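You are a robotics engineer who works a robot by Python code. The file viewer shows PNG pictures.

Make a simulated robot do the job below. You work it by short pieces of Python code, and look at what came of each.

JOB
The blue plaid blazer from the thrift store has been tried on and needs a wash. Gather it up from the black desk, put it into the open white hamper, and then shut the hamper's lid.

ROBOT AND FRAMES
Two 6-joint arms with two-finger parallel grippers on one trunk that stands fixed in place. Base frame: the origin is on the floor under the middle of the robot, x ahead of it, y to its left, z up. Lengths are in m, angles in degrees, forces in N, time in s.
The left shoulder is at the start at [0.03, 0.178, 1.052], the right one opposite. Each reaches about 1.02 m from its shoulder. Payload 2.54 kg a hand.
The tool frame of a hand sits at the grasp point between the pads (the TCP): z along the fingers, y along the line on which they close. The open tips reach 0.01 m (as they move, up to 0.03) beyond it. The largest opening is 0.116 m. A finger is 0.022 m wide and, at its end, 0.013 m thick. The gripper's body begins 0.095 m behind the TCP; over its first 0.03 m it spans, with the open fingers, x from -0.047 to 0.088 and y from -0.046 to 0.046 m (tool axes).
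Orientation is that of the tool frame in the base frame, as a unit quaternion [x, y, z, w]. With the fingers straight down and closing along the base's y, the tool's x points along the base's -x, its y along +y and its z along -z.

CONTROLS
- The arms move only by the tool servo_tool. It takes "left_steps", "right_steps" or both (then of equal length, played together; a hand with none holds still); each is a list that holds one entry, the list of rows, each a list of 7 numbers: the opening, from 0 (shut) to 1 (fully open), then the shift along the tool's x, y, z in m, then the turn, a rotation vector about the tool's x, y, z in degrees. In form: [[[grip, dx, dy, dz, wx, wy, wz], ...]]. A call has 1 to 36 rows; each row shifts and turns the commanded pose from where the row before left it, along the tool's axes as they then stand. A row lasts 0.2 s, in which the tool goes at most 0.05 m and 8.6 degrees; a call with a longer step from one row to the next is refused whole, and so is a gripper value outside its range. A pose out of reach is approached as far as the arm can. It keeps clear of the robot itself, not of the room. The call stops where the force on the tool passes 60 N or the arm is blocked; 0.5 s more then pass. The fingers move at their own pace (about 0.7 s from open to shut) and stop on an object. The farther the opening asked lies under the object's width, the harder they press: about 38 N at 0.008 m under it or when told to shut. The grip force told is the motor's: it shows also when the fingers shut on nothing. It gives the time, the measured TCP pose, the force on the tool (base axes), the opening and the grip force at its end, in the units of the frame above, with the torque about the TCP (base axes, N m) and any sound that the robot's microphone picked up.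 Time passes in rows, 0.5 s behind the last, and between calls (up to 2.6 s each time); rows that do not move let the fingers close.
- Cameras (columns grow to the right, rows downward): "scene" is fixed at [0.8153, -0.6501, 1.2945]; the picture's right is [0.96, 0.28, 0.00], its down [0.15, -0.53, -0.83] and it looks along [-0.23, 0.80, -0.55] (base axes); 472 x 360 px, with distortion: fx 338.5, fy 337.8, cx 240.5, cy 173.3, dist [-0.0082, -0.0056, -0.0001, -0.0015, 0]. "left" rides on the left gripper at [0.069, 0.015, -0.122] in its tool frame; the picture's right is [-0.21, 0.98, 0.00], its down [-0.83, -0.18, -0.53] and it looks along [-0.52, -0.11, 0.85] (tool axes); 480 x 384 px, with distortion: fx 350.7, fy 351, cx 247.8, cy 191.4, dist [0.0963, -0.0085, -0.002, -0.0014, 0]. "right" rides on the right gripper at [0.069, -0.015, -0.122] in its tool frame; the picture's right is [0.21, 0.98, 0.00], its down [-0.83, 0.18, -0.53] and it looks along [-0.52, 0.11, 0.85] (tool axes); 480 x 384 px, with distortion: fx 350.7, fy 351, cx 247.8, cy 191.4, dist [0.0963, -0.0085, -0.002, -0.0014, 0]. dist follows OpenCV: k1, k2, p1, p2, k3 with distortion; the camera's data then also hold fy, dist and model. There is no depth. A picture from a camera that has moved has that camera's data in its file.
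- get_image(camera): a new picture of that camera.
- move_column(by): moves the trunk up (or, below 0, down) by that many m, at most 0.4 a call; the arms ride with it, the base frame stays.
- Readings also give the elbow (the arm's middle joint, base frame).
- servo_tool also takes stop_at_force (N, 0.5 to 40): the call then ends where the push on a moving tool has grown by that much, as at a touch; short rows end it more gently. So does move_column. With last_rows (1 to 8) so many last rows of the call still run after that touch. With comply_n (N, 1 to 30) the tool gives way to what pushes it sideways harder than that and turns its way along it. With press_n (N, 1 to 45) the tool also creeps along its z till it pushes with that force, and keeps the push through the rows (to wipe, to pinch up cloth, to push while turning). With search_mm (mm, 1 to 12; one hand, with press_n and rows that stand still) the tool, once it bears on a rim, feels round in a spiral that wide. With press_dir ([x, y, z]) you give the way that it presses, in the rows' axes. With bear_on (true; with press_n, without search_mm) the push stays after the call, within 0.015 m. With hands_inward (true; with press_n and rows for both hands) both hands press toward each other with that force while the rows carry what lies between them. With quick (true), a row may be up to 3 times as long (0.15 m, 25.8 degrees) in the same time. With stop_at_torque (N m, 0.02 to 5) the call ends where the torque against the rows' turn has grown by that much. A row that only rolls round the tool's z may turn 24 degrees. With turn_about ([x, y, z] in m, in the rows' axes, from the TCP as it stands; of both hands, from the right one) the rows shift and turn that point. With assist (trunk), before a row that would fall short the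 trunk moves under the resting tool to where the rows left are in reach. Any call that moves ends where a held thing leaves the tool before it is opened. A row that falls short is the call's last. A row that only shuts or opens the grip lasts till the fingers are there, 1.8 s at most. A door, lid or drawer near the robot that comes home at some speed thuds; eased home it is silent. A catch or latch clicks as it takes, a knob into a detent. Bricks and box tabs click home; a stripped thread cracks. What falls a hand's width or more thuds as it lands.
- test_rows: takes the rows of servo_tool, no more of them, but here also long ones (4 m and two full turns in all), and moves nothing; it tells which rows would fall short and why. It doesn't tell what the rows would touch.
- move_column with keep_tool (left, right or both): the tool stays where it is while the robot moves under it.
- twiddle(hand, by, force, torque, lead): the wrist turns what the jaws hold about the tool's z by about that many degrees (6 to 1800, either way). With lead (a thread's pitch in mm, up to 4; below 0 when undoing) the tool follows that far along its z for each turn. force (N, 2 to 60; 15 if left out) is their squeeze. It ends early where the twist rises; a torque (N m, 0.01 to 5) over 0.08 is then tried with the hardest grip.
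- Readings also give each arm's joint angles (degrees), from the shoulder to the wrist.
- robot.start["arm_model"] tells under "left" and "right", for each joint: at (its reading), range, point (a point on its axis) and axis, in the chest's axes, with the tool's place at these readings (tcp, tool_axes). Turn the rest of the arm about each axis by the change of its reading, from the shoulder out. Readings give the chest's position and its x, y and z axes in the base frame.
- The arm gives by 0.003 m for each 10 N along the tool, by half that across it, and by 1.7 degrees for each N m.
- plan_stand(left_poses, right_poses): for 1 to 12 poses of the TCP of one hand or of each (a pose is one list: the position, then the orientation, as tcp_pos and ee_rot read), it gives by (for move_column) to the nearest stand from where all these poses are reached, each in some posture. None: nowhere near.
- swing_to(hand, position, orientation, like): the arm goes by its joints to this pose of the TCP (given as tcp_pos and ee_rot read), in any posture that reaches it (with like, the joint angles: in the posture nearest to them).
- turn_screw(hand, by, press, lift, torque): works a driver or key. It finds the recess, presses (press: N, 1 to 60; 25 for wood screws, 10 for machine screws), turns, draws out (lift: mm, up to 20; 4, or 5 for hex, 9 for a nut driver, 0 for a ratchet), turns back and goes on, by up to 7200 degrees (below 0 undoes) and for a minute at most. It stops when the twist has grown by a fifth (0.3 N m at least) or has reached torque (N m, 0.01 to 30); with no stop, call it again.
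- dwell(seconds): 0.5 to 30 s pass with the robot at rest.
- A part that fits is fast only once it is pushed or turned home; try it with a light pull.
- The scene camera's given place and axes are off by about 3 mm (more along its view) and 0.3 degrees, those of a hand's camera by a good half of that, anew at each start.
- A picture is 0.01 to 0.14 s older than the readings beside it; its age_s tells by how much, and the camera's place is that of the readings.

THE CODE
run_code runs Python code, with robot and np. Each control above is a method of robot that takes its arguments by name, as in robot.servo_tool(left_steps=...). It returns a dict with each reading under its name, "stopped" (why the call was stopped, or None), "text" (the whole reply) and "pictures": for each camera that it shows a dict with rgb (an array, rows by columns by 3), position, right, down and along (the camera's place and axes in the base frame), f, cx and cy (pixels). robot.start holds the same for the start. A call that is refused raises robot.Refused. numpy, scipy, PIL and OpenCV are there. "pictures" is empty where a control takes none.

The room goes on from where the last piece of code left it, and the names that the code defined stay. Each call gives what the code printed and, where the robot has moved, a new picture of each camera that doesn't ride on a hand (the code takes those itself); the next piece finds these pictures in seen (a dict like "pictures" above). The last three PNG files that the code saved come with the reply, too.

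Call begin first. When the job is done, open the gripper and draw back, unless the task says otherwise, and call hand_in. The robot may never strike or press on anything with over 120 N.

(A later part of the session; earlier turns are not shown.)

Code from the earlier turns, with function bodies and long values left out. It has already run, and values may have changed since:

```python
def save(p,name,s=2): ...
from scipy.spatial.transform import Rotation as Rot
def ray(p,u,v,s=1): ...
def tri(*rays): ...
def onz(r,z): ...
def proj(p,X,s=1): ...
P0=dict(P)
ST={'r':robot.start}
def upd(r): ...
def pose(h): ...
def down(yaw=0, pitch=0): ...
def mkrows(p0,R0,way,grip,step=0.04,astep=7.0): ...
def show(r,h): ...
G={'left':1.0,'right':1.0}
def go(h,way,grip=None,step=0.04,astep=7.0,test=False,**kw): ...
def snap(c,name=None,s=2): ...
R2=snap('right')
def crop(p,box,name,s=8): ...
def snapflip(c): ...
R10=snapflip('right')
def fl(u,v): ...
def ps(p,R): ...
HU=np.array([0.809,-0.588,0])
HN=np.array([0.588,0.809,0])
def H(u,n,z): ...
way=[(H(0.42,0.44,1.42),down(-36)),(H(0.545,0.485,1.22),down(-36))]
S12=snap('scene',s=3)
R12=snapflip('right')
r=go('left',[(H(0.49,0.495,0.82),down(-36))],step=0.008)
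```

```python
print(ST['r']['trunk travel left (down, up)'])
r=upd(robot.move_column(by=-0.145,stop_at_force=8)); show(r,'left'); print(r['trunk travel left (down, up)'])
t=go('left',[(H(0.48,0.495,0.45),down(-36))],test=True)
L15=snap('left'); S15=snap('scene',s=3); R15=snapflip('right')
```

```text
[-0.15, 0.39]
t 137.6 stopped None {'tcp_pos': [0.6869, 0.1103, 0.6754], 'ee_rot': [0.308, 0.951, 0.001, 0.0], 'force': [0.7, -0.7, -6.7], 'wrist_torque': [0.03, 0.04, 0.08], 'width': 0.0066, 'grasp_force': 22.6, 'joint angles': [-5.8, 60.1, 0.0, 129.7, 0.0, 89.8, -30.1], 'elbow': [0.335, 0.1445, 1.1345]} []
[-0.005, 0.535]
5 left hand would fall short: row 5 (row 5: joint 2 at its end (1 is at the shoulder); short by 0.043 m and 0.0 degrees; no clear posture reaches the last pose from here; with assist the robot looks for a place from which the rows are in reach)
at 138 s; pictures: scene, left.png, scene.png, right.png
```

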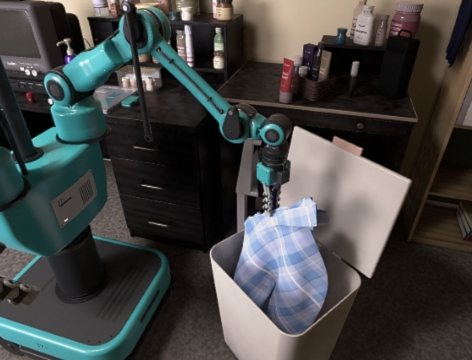

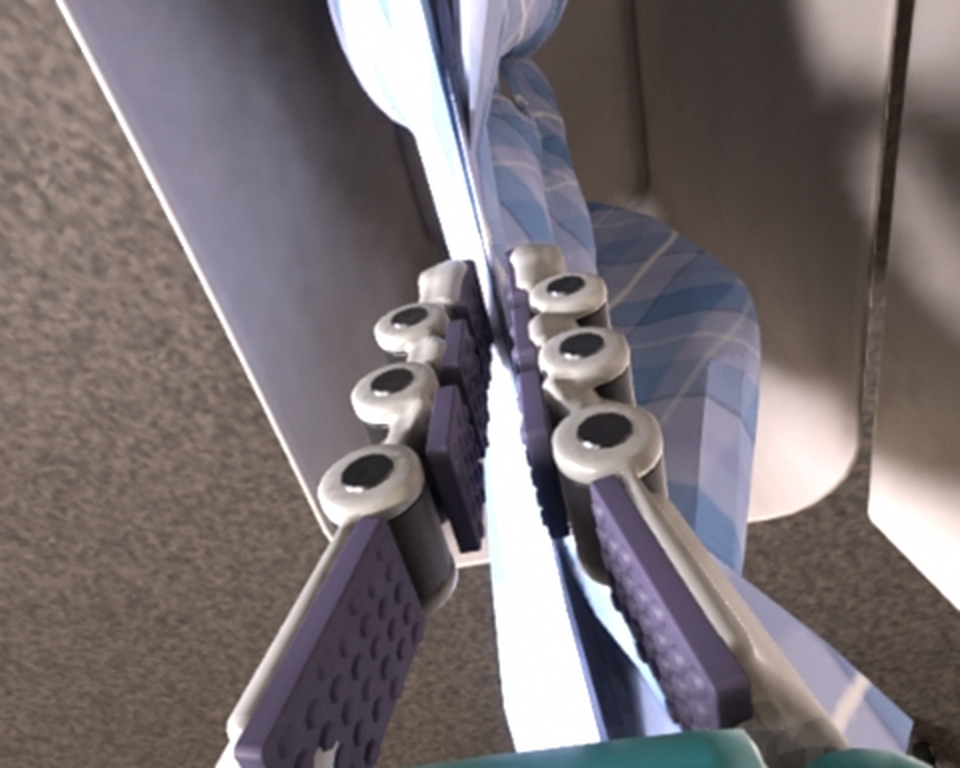

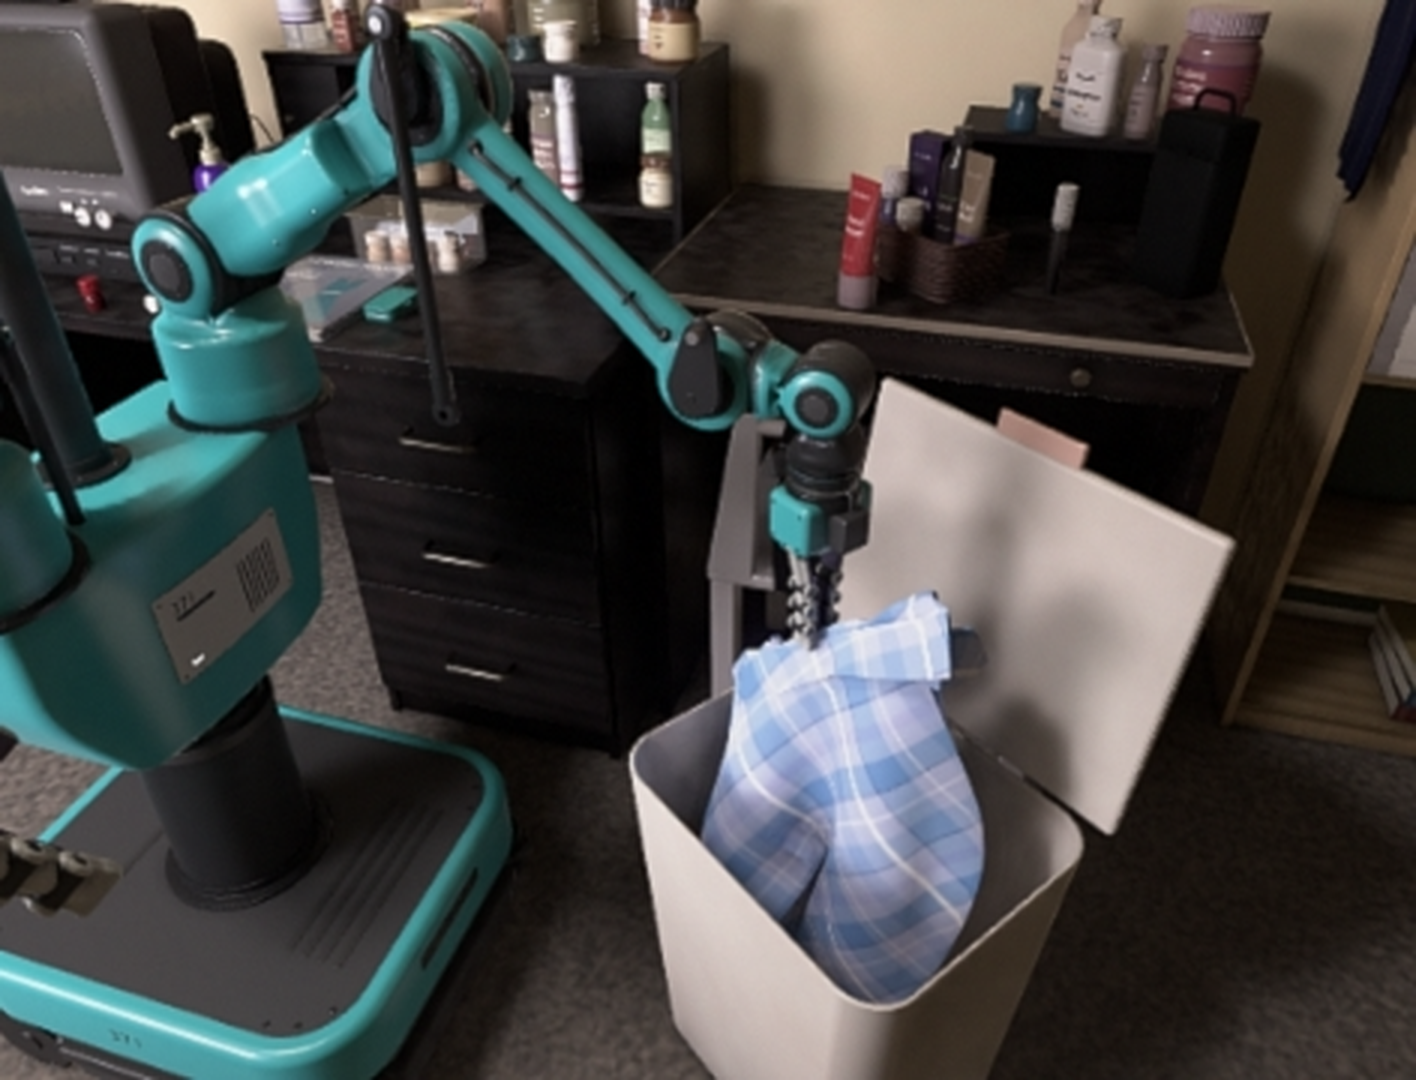

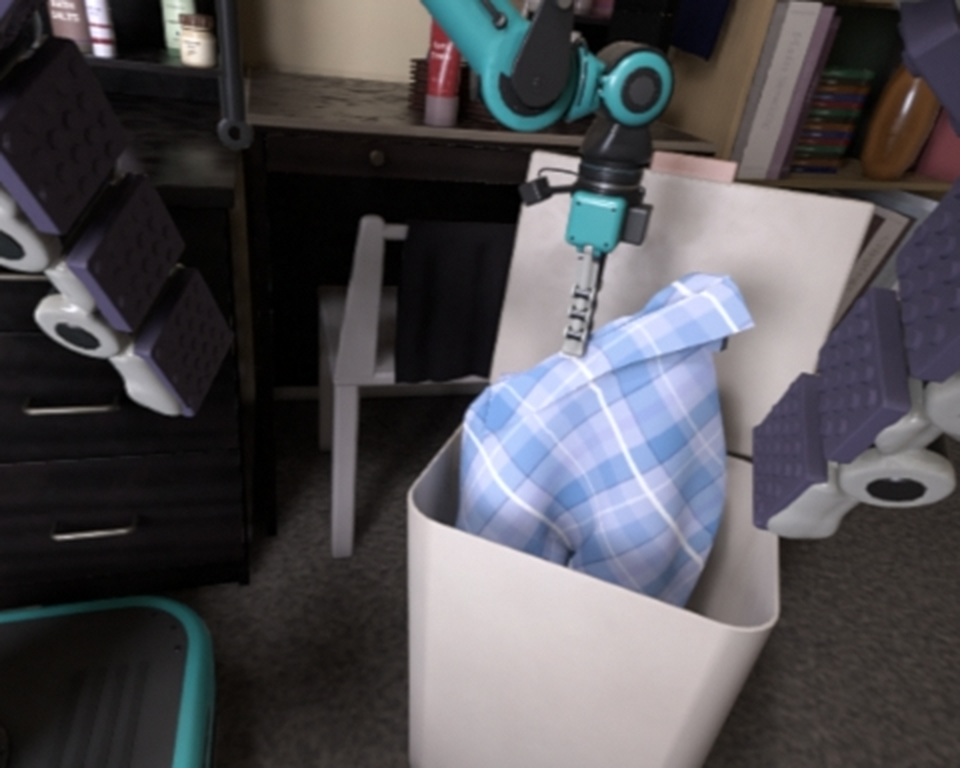

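```python
r=go('left',[(H(0.47,0.49,0.495),down(-36))],step=0.008,stop_at_force=12)
L16=snap('left'); S16=snap('scene',s=3); R16=snapflip('right')
```

```text
t 145.4 stopped None {'tcp_pos': [0.6703, 0.1199, 0.4954], 'ee_rot': [0.308, 0.951, 0.0, 0.001], 'force': [1.2, -0.8, -5.2], 'wrist_torque': [-0.01, 0.05, 0.05], 'width': 0.0066, 'grasp_force': 22.7, 'joint angles': [-5.1, 81.4, 0.0, 144.4, 0.1, 89.7, -30.8], 'elbow': [0.3786, 0.1463, 1.0082]} []
at 147 s; pictures: scene, left.png, scene.png, right.png
```

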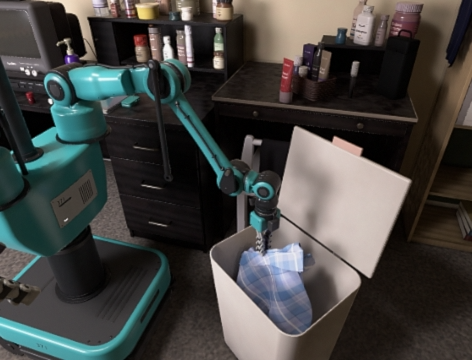

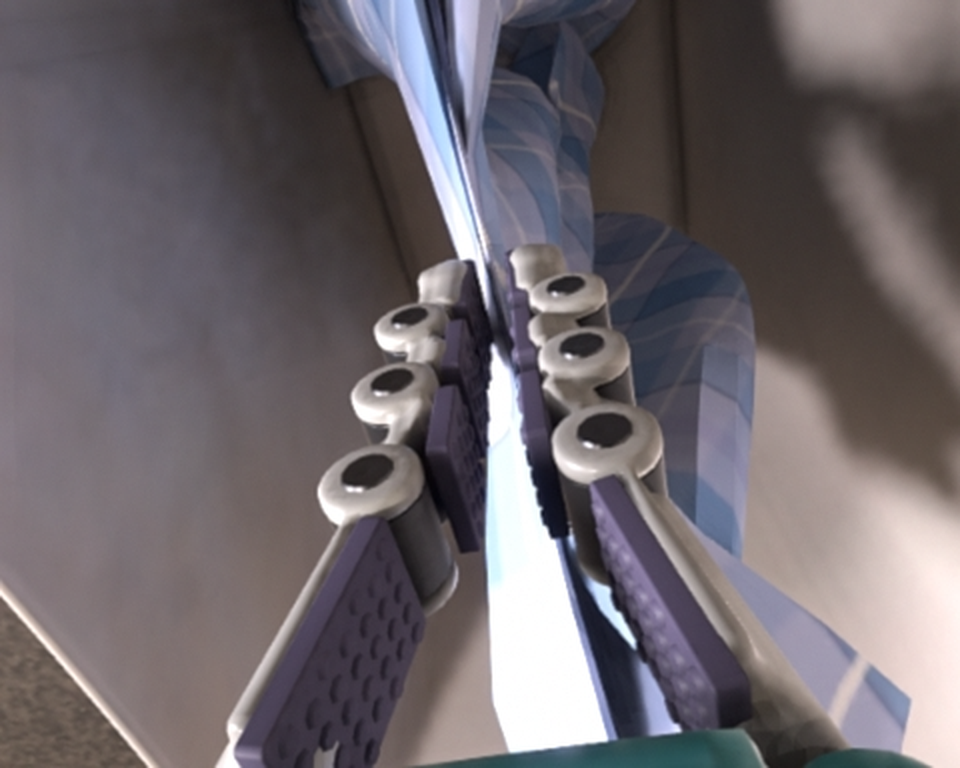

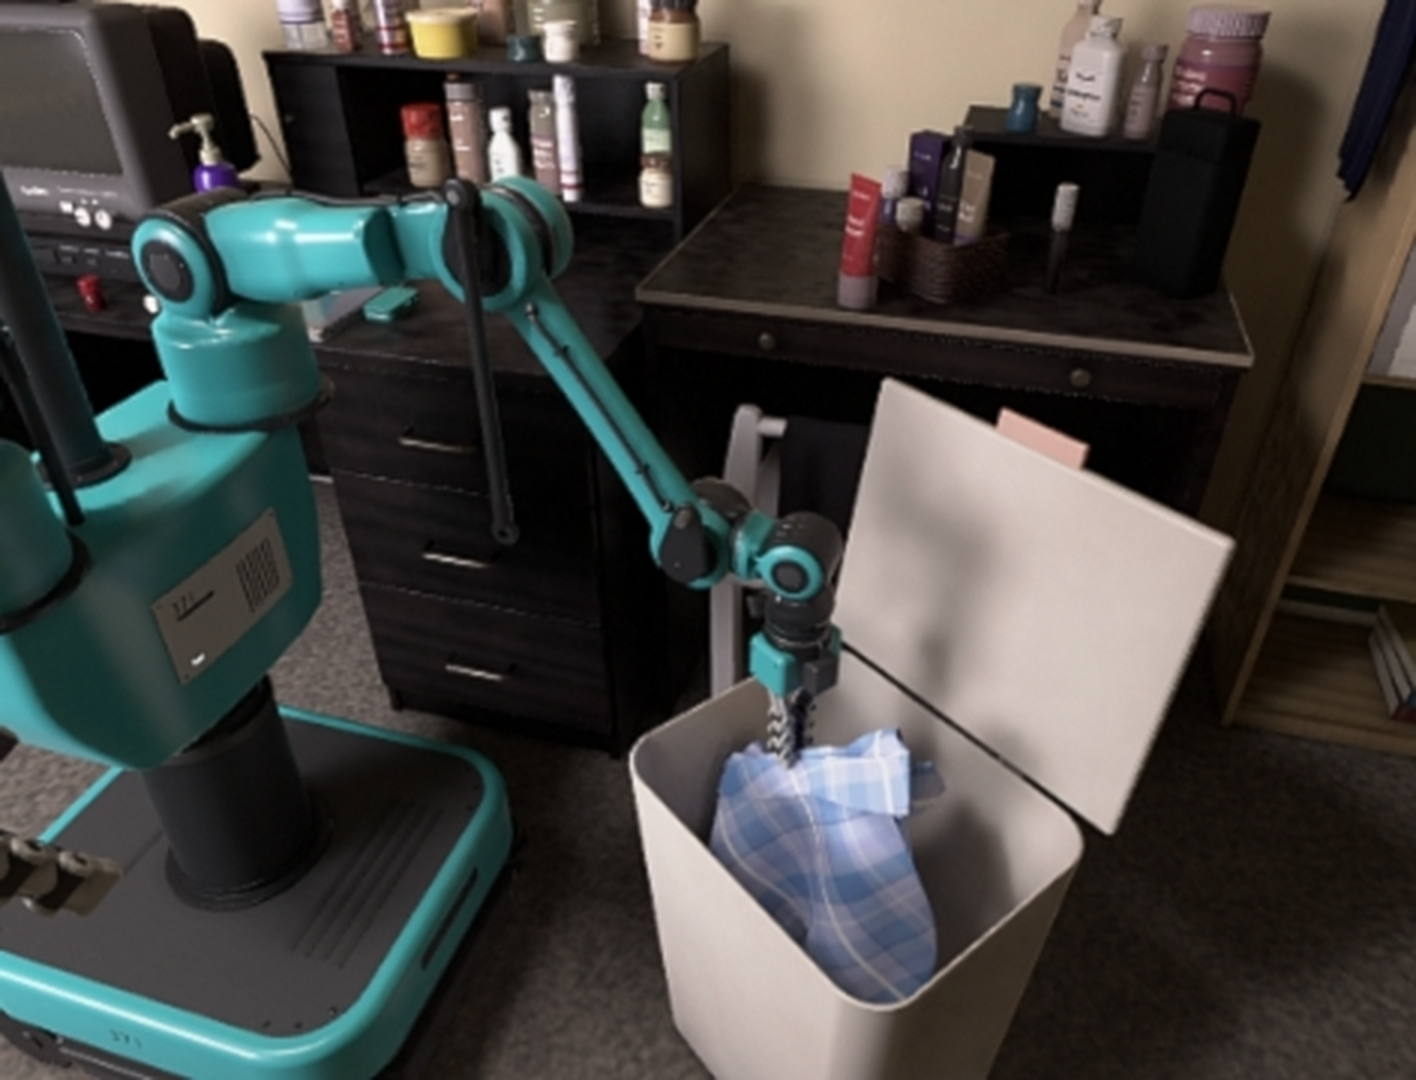

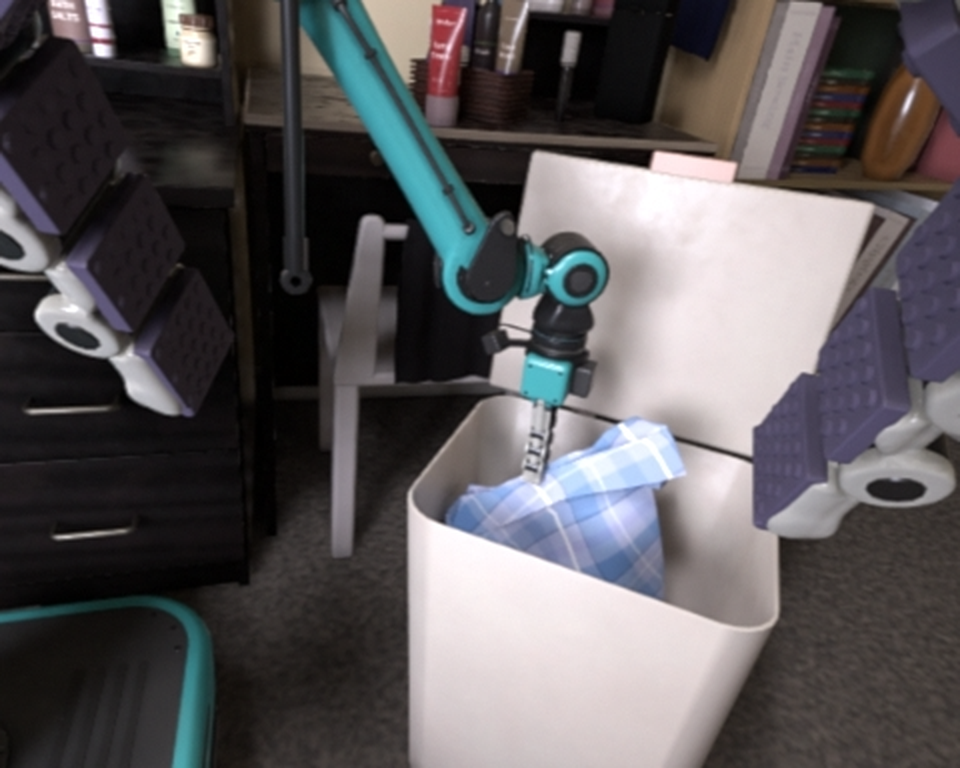

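```python
r=go('left',[(H(0.46,0.49,0.472),down(-36))],step=0.006,stop_at_force=12)
rows=[[float(g),0,0,0,0,0,0] for g in np.linspace(0.1,0.7,6)]+[[0.7,0,0,0,0,0,0]]*6
r=upd(robot.servo_tool(left_steps=[rows])); G['left']=0.7; print(r['text'])
L17=snap('left'); S17=snap('scene',s=3); R17=snapflip('right')
```

```text
t 148.6 stopped None {'tcp_pos': [0.6603, 0.1252, 0.477], 'ee_rot': [0.308, 0.951, 0.0, 0.001], 'force': [1.9, -1.0, -3.7], 'wrist_torque': [-0.09, 0.0, 0.02], 'width': 0.0066, 'grasp_force': 23.0, 'joint angles': [-4.8, 83.1, 0.0, 146.9, 0.1, 89.6, -31.2], 'elbow': [0.3785, 0.15, 0.9997]} []
time: 152.7
left_tcp_pos: [0.6598, 0.1252, 0.4773]
left_ee_rot: [0.308, 0.951, -0.002, 0.0]
left_force: [0.3, -0.9, 0.2]
left_mean force: [-0.06, -0.15, -0.17]
left_wrist_torque: [0.02, 0.0, -0.02]
left_width: 0.0812
left_grasp_force: 0.1
left_joint angles: [-4.7, 83.2, 0.0, 146.8, 0.2, 89.8, -31.2]
left_elbow: [0.3785, 0.15, 0.9997]
right_tcp_pos: [0.4011, -0.4249, 0.9073]
right_ee_rot: [-0.52, 0.815, 0.139, 0.216]
right_force: [0.3, 0.1, 1.3]
right_mean force: [-0.14, 0.04, 0.1]
right_wrist_torque: [0.01, -0.01, 0.0]
right_width: 0.1159
right_grasp_force: 0.0
right_joint angles: [48.4, 16.4, 0.0, 122.1, 27.8, 101.5, -110.8]
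right_elbow: [0.0954, -0.2532, 1.2945]
left joints allow a turn about the tool's z of: [140.0, -200.0]
trunk travel left (down, up): [-0.005, 0.535]
chest position: [0.003, -0.0009, 0.9557]
chest axes: [[1.0, 0.0, -0.0031], [0.0, 1.0, 0.001], [0.0031, -0.001, 1.0]]
at 153 s; pictures: scene, left.png, scene.png, right.png
```

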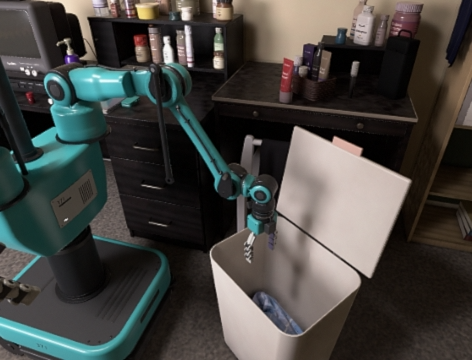

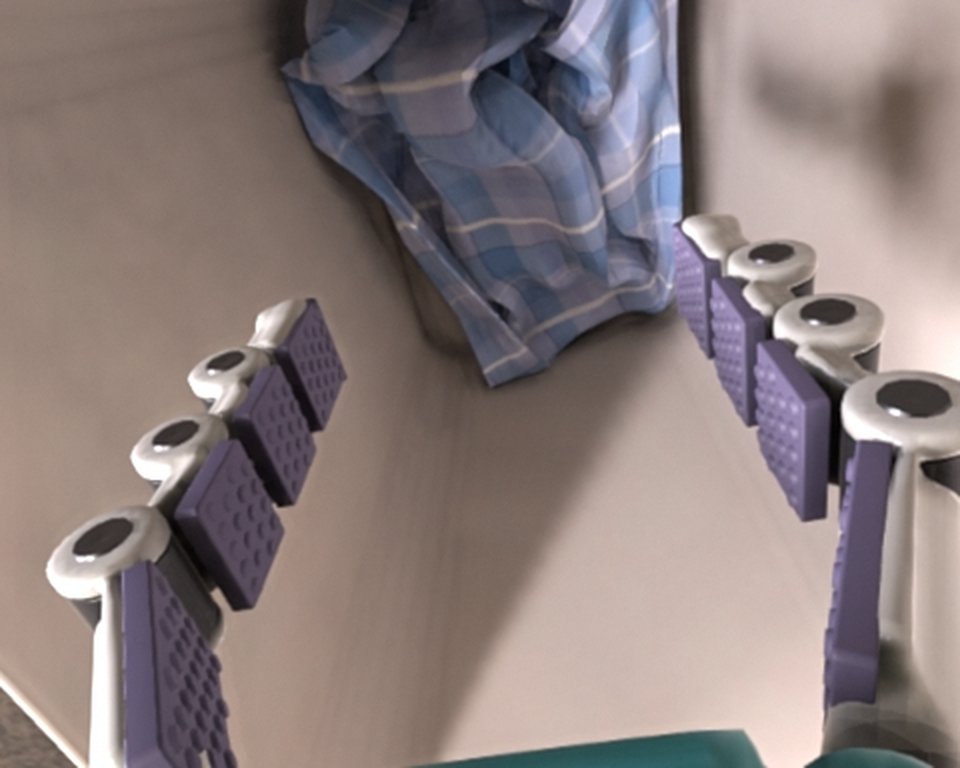

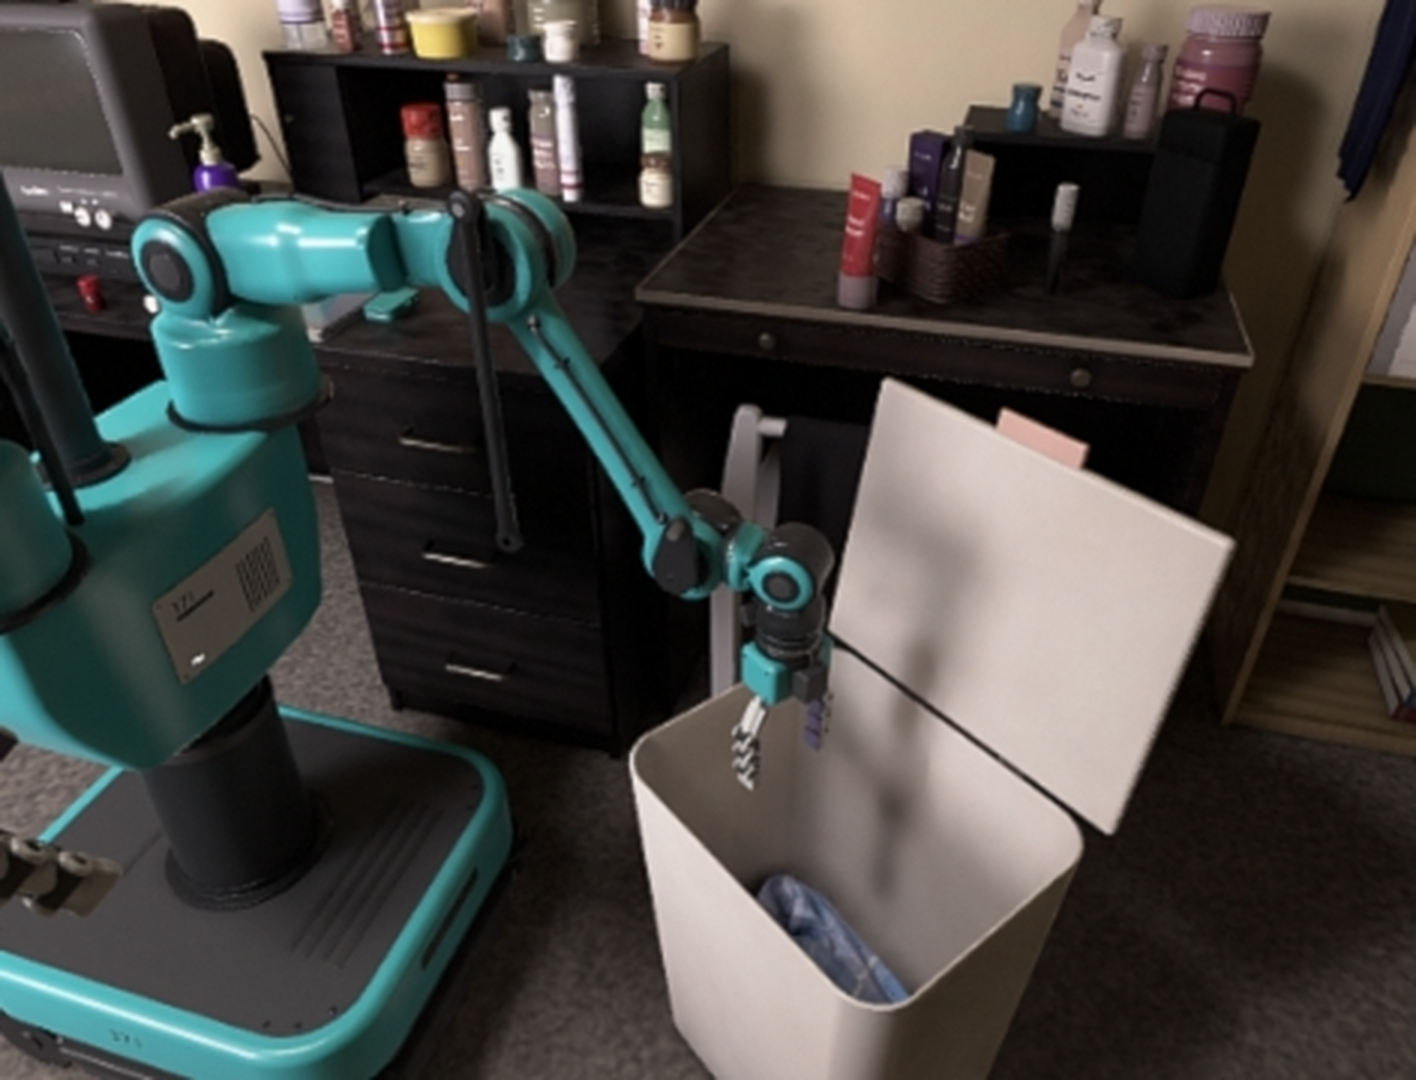

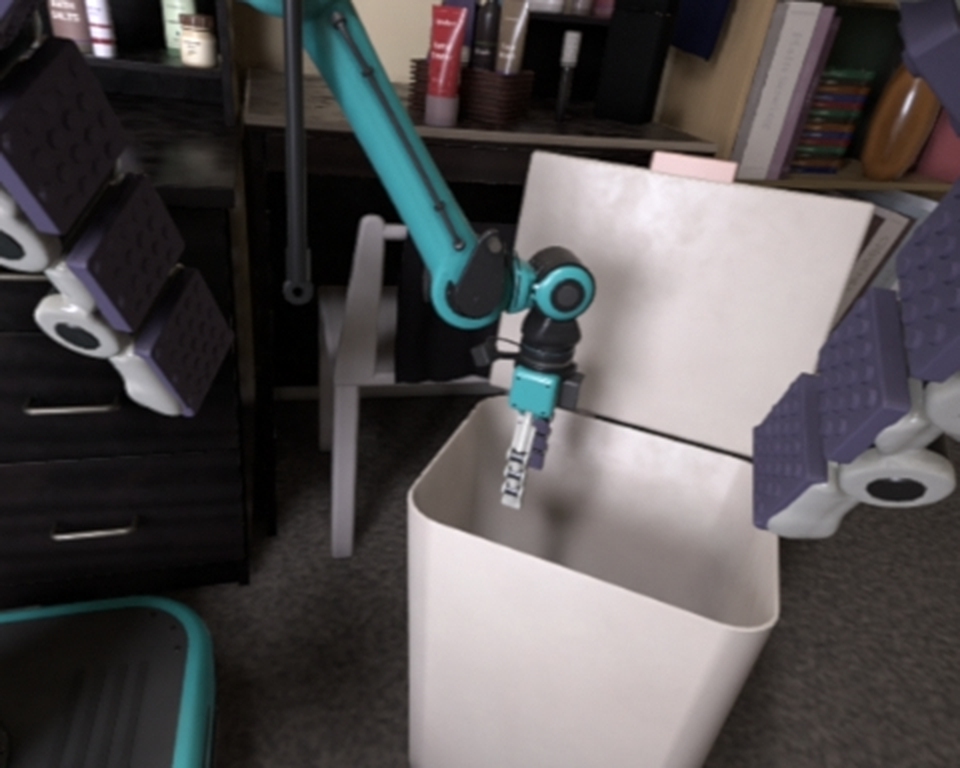

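```python
def tilt(a,side=0):
    # fingers lean toward +n by a; side: lean toward +u about the closing axis
    return Rot.from_rotvec(np.radians(a)*HU/np.linalg.norm(HU))*down(-36,side)
print(tilt(40).apply([0,0,1])@HN, tilt(40,15).apply([0,0,1])@HU)
r=go('left',[(H(0.46,0.47,0.80),down(-36))],step=0.03)
L18=snap('left')
t=go('left',[(H(0.45,0.55,0.92),tilt(35,10)),(H(0.47,0.66,0.91),tilt(40,10))],test=True)
```

```text
0.6428599192254463 0.2588481562397959
t 155.6 stopped None {'tcp_pos': [0.6477, 0.11, 0.7999], 'ee_rot': [0.308, 0.951, -0.002, 0.0], 'force': [-0.6, 0.3, 0.1], 'wrist_torque': [-0.01, 0.0, 0.01], 'width': 0.0812, 'grasp_force': 0.0, 'joint angles': [-6.1, 42.6, 0.0, 121.1, 0.2, 89.9, -29.8], 'elbow': [0.2672, 0.1519, 1.2179]} []
8 every row is in reach
at 156 s; pictures: scene, left.png
```

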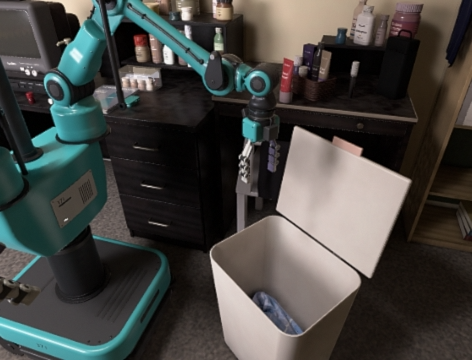

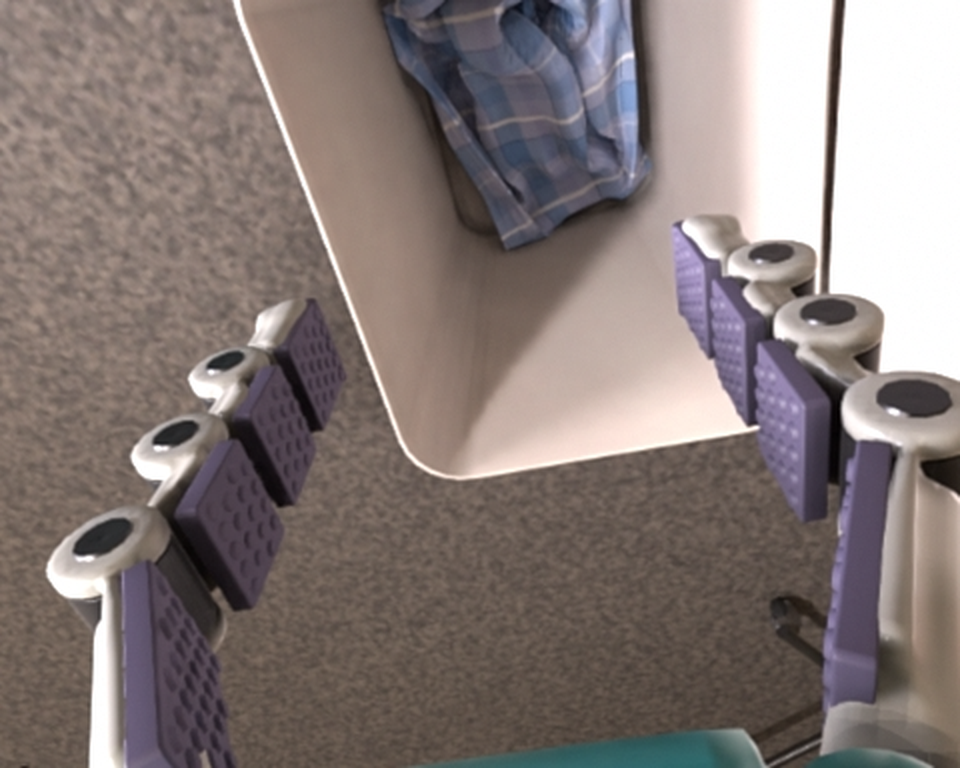

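```python
r=go('left',[(H(0.45,0.55,0.92),tilt(35,10)),(H(0.47,0.66,0.91),tilt(40,10))],step=0.03,astep=5)
L19=snap('left','left_a')
r=go('left',[(H(0.44,0.73,0.93),tilt(15,10))],step=0.02,astep=4)
L20=snap('left','left_b'); S20=snap('scene',s=3)
```

```text
t 158.8 stopped None {'tcp_pos': [0.7718, 0.2556, 0.9119], 'ee_rot': [0.321, 0.879, 0.301, 0.184], 'force': [0.4, -0.4, 0.4], 'wrist_torque': [-0.01, -0.01, 0.0], 'width': 0.0812, 'grasp_force': 0.0, 'joint angles': [-2.0, 37.9, 0.0, 115.0, -29.8, 59.8, -29.7], 'elbow': [0.2486, 0.1709, 1.2376]} []
t 160.7 stopped None {'tcp_pos': [0.7833, 0.3332, 0.9289], 'ee_rot': [0.317, 0.935, 0.098, 0.124], 'force': [1.1, 0.7, -0.7], 'wrist_torque': [0.02, -0.01, -0.01], 'width': 0.0812, 'grasp_force': 0.1, 'joint angles': [10.8, 48.4, 0.0, 94.7, -2.8, 71.9, -47.8], 'elbow': [0.2927, 0.2261, 1.191]} []
at 161 s; pictures: scene, left_a.png, left_b.png, scene.png
```

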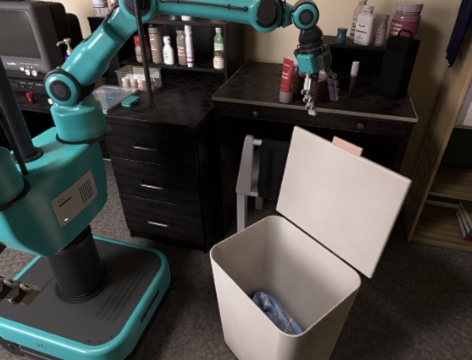

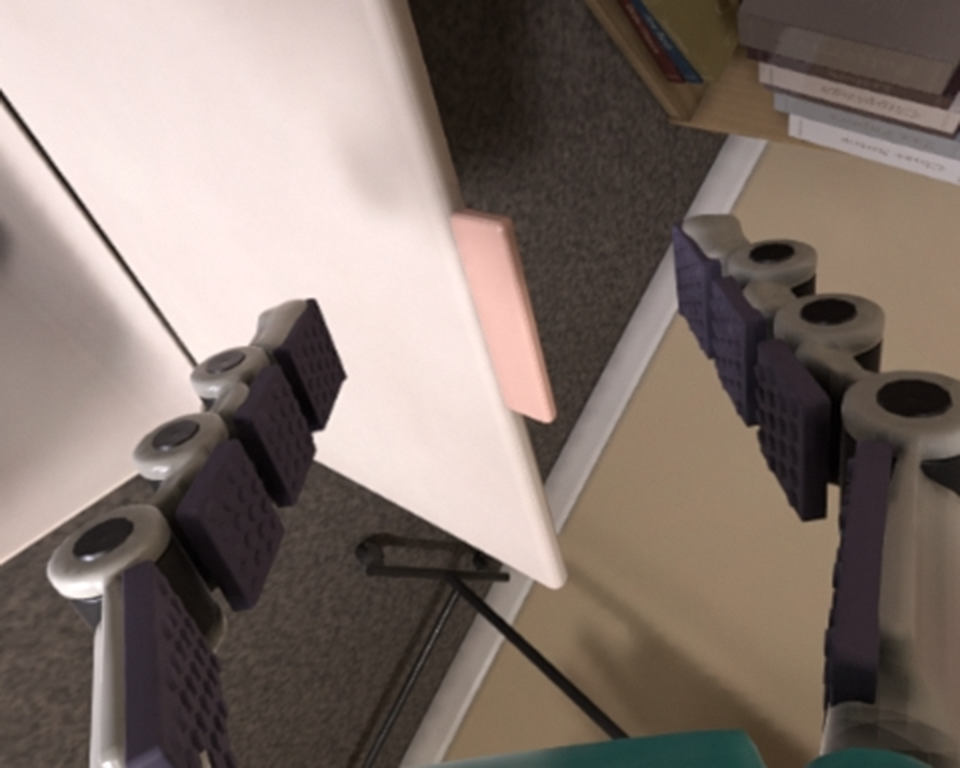

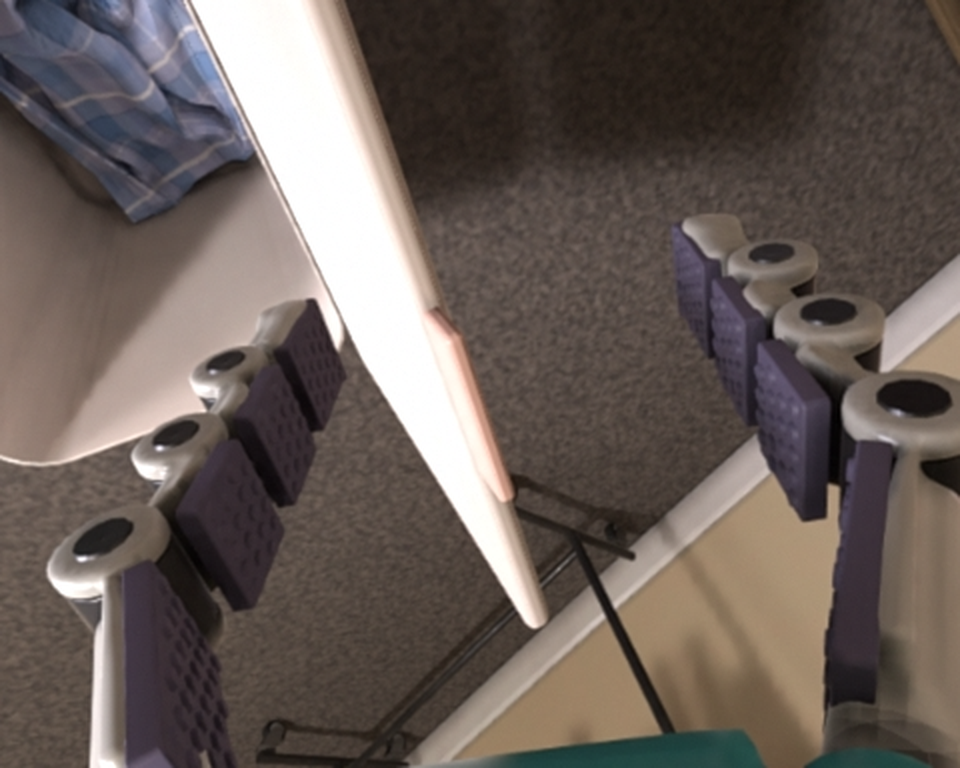

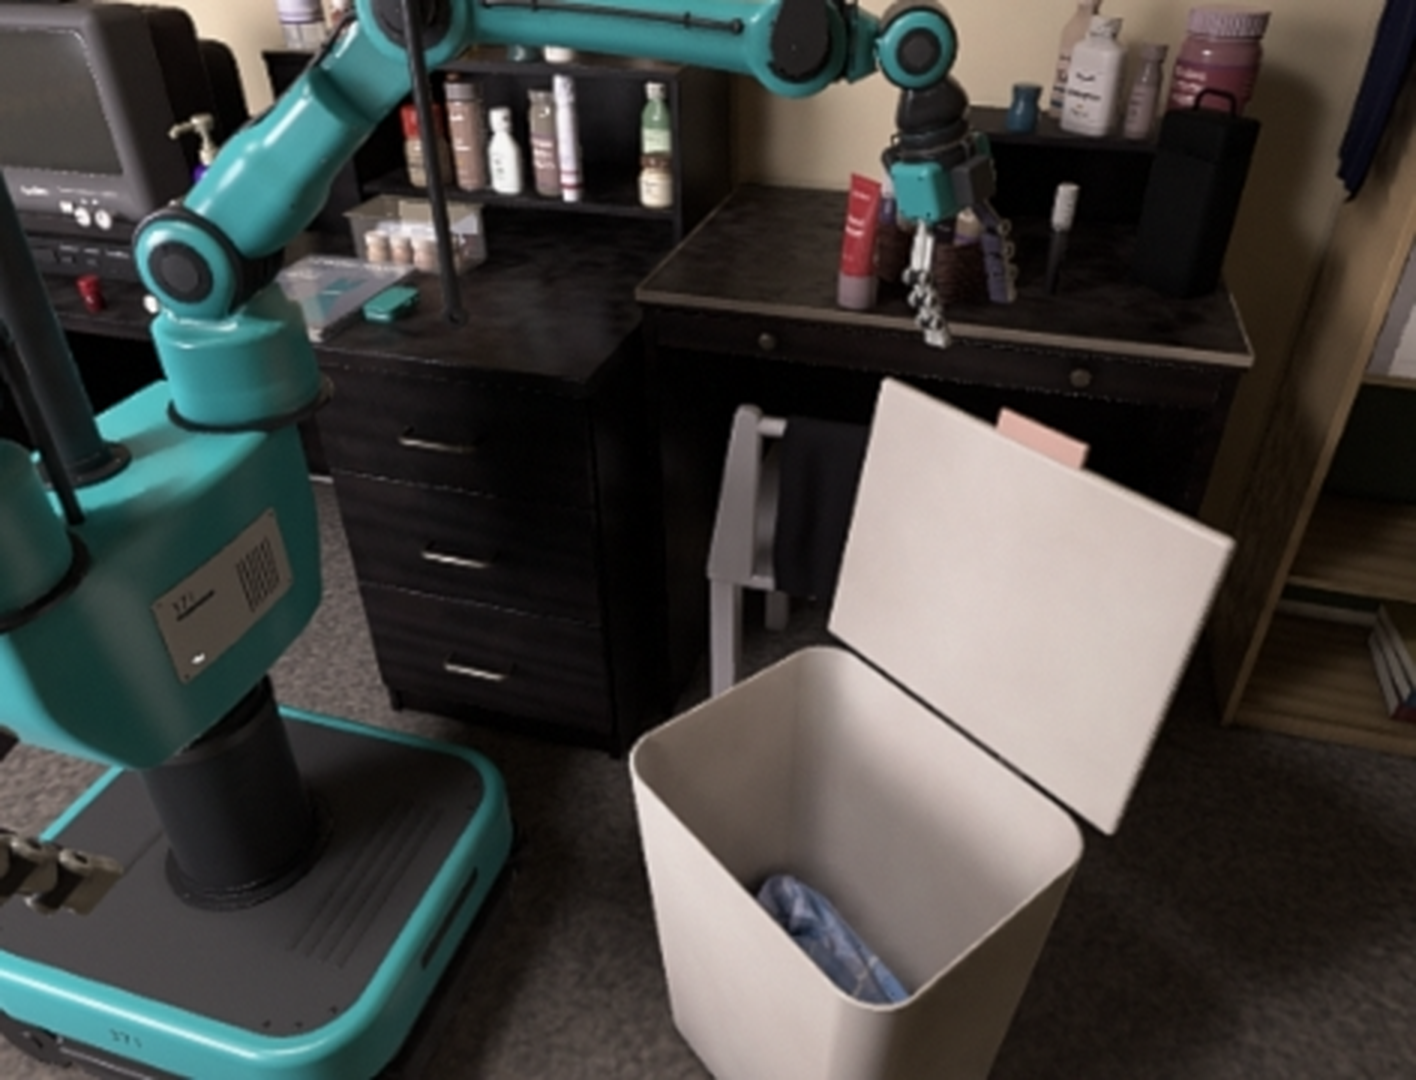

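```python
HU=HU/np.linalg.norm(HU); HN=HN/np.linalg.norm(HN)
def unz(X): return np.round([X@HU,X@HN,X[2]],4)
def T(name,*rs):
    X,e=tri(*rs); print(name,unz(X),e); return X
T('tab near top',ray(L19,507,221,2),ray(L20,452,337,2),ray(S20,1001,409,3),ray(R17,*fl(652,153),2))
T('tab far top',ray(L19,552,418,2),ray(L20,507,497,2),ray(S20,1088,447,3),ray(R17,*fl(737,162),2))
T('tab near top L',ray(L19,507,221,2),ray(L20,452,337,2))
T('tab far top L',ray(L19,552,418,2),ray(L20,507,497,2))
T('tab near base',ray(L19,455,212,2),ray(L20,433,312,2))
T('lid far top',ray(L19,559,584,2),ray(L20,538,624,2),ray(S20,1233,542,3))
T('lid near top',ray(S20,885,378,3),ray(R17,*fl(533,152),2),ray(P0['left'],623,628,2))
T('lid far bottom',ray(S20,1112,835,3),ray(P0['right'],573,461,2),ray(P0['left'],389,600,2),ray(L16 if 0 else L15,871,520,2),ray(R2,483,599,2))
T('lid near bottom',ray(S20,828,630,3),ray(P0['right'],915,234,2),ray(P0['left'],521,350,2),ray(R10,*fl(468,560),2))
# rim height from the front edge: compare views
for z in (0.465,0.47,0.475,0.48):
    print(z,[unz(onz(ray(*q),z))[1] for q in [(S20,740,885,3),(L18,310,220,2),(R17,*fl(570,567),2),(R2,550,362,2),(L15,200,270,2)]])
print(onz(ray(L18,828,150,2),0.476)@HN)
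# fingertips in tool frame, from the scene + hand cameras
p,Rr=pose('left')
for a,b in [((310,300),(937,343)),((677,228),(1000,300))]:
    X,e=tri(ray(L20,*a,2),ray(S20,*b,3)); print(Rr.inv().apply(X-p).round(4),e)
```

```text
tab near top [0.5011 0.7283 0.8317] [0.0029, 0.0022, 0.0039, 0.0018]
tab far top [0.5997 0.7297 0.8322] [0.0012, 0.0005, 0.0023, 0.0028]
tab near top L [0.5003 0.7288 0.8358] [0.0002, 0.0002]
tab far top L [0.5972 0.7297 0.8335] [0.0, 0.0]
tab near base [0.5031 0.7262 0.8113] [0.0012, 0.0012]
lid far top [0.7514 0.725  0.8079] [0.0004, 0.0005, 0.0003]
lid near top [0.3471 0.7231 0.8083] [0.0031, 0.0025, 0.0018]
lid far bottom [0.7565 0.6619 0.4849] [0.0008, 0.0033, 0.0009, 0.0013, 0.0015]
lid near bottom [0.3517 0.6626 0.483 ] [0.0059, 0.0022, 0.0034, 0.0073]
0.465 [np.float64(0.3456), np.float64(0.3277), np.float64(0.3614), np.float64(0.3496), np.float64(0.3336)]
0.47 [np.float64(0.3432), np.float64(0.3295), np.float64(0.3557), np.float64(0.3466), np.float64(0.3362)]
0.475 [np.float64(0.3409), np.float64(0.3311), np.float64(0.3499), np.float64(0.3438), np.float64(0.3388)]
0.48 [np.float64(0.3385), np.float64(0.3328), np.float64(0.3442), np.float64(0.3408), np.float64(0.3415)]
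0.6570036912418691
[ 0.0078 -0.0443  0.0298] [0.0022, 0.0022]
[0.0057 0.0433 0.0285] [0.0006, 0.0006]
at 161 s; pictures: none, as the robot has not moved
```

```python
def intool(pic,uv,x=0.011,pr=None):
    p,Rr=pr or pose('left'); o,d=ray(pic,*uv,2); o=Rr.inv().apply(o-p); d=Rr.inv().apply(d); return (o+d*(x-o[0])/d[0]).round(4)
print(intool(L20,(312,299)),intool(L20,(675,226)),intool(L20,(346,377),-0.011))
HG=np.array([0.661,0.483]); RT=0.3575; ZT=0.028
def lidpose(th,a,side,yT,d,u=0.53):
    t=np.radians(th); Tp=H(u,HG[0]-RT*np.cos(t),HG[1]+RT*np.sin(t))
    Rr=tilt(a,side); return (Tp-Rr.apply([0,yT,ZT-d]),Rr)
way=[lidpose(101,22,15,0,-0.04),lidpose(101,22,15,0,0.018),lidpose(85,22,15,0.01,0.018),lidpose(70,25,10,-0.012,0.018),lidpose(50,38,5,-0.012,0.018),lidpose(30,40,0,-0.015,0.018),lidpose(15,35,0,-0.02,0.018),lidpose(0,30,0,-0.025,0.018),lidpose(-2,30,0,-0.025,0.018)]
for p_,R_ in way: print(unz(p_))
t=go('left',way,test=True)
```

```text
[ 0.011  -0.0379  0.0188] [0.011  0.0405 0.0178] [-0.011  -0.0382  0.0213]
[0.5124 0.7046 0.8948]
[0.5274 0.7256 0.8429]
[0.5274 0.617  0.8443]
[0.5283 0.5454 0.8329]
[0.5291 0.4345 0.7721]
[0.53   0.3565 0.6791]
[0.53   0.3263 0.5952]
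[0.53   0.3202 0.5042]
[0.53   0.3204 0.4917]
20 every row is in reach
at 161 s; pictures: scene
```

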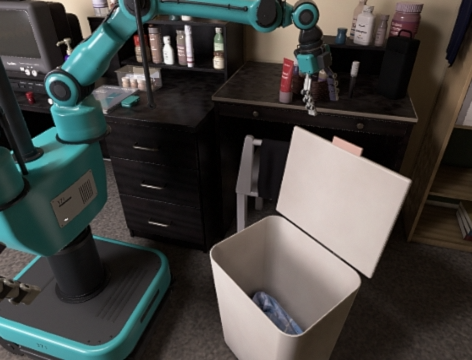

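```python
r=go('left',[lidpose(101,22,15,0,-0.03)],grip=0.31,step=0.015,astep=3)
upd(robot.dwell(seconds=0.5))
L21=snap('left'); S21=snap('scene',s=3); crop(S21,(280,80,400,190),'scene.png',8)
print(proj(L21,[H(0.501,0.729,0.834),H(0.599,0.729,0.834)],2))
```

```text
t 162.6 stopped None {'tcp_pos': [0.8321, 0.2699, 0.8855], 'ee_rot': [0.323, 0.919, 0.138, 0.179], 'force': [-0.4, 0.3, -0.3], 'wrist_torque': [0.0, -0.01, 0.02], 'width': 0.0355, 'grasp_force': 0.1, 'joint angles': [4.8, 51.8, 0.0, 101.7, -6.5, 64.4, -42.1], 'elbow': [0.3077, 0.2026, 1.1756]} []
[[476.89230732 150.3471833 ]
 [541.16243201 409.76096707]]
at 163 s; pictures: scene, left.png, scene.png
```

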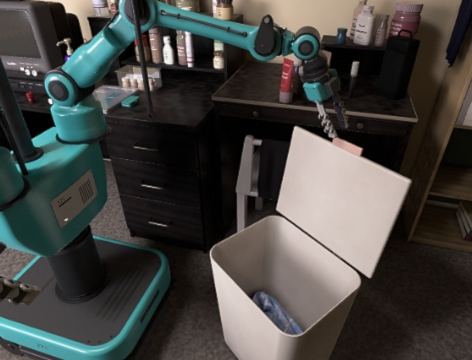

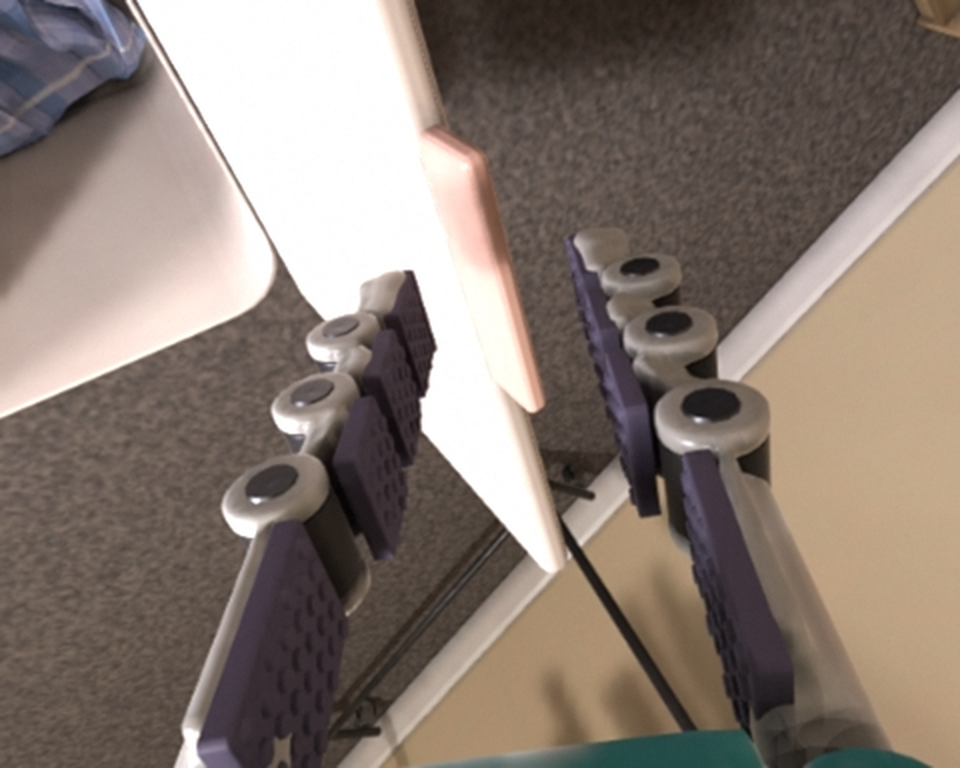

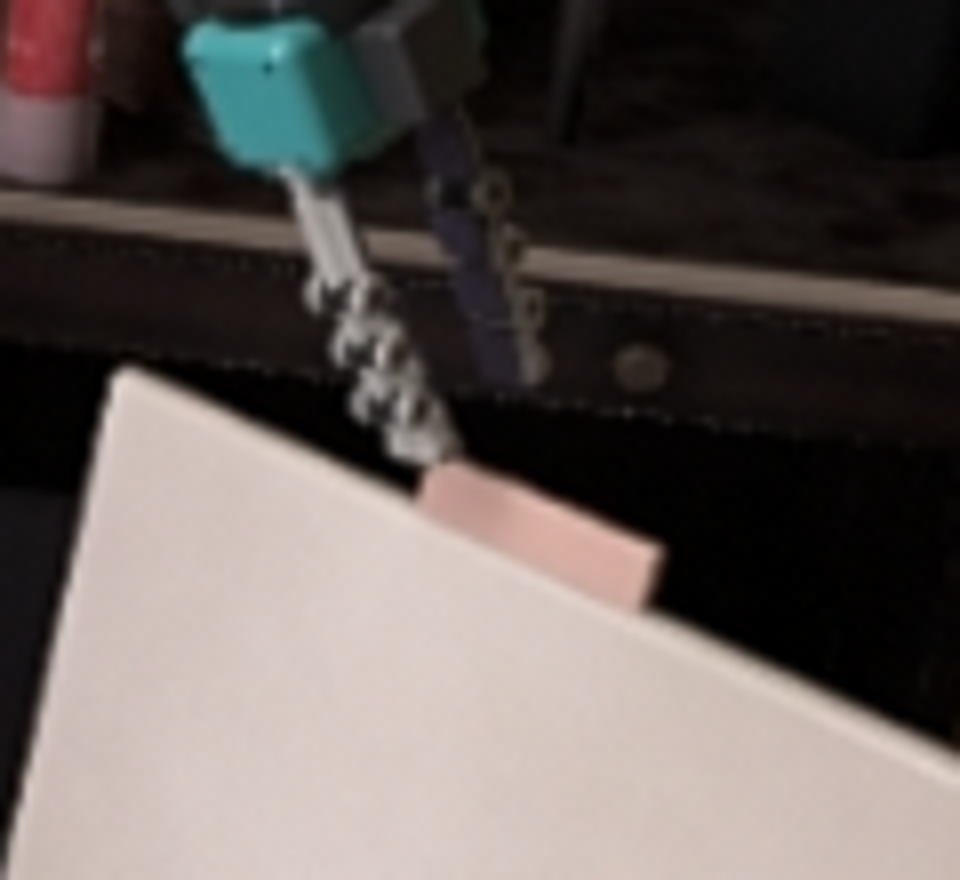

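```python
print(intool(L21,(412,271)),intool(L21,(567,238)))
r=go('left',[lidpose(101,22,15,0.006,-0.005),lidpose(101,22,15,0.008,0.018)],step=0.005,stop_at_force=4)
L22=snap('left'); S22=snap('scene',s=3); crop(S22,(280,80,400,190),'scene.png',8)
```

```text
[ 0.011  -0.0174  0.0257] [0.011  0.0182 0.026 ]
t 165.8 stopped None {'tcp_pos': [0.8487, 0.2713, 0.8415], 'ee_rot': [0.323, 0.919, 0.138, 0.18], 'force': [-0.2, 0.0, 0.2], 'wrist_torque': [-0.02, 0.03, -0.01], 'width': 0.0355, 'grasp_force': 0.1, 'joint angles': [4.8, 57.7, 0.0, 104.4, -6.4, 64.4, -42.1], 'elbow': [0.3286, 0.2029, 1.1475]} []
at 166 s; pictures: scene, left.png, scene.png
```

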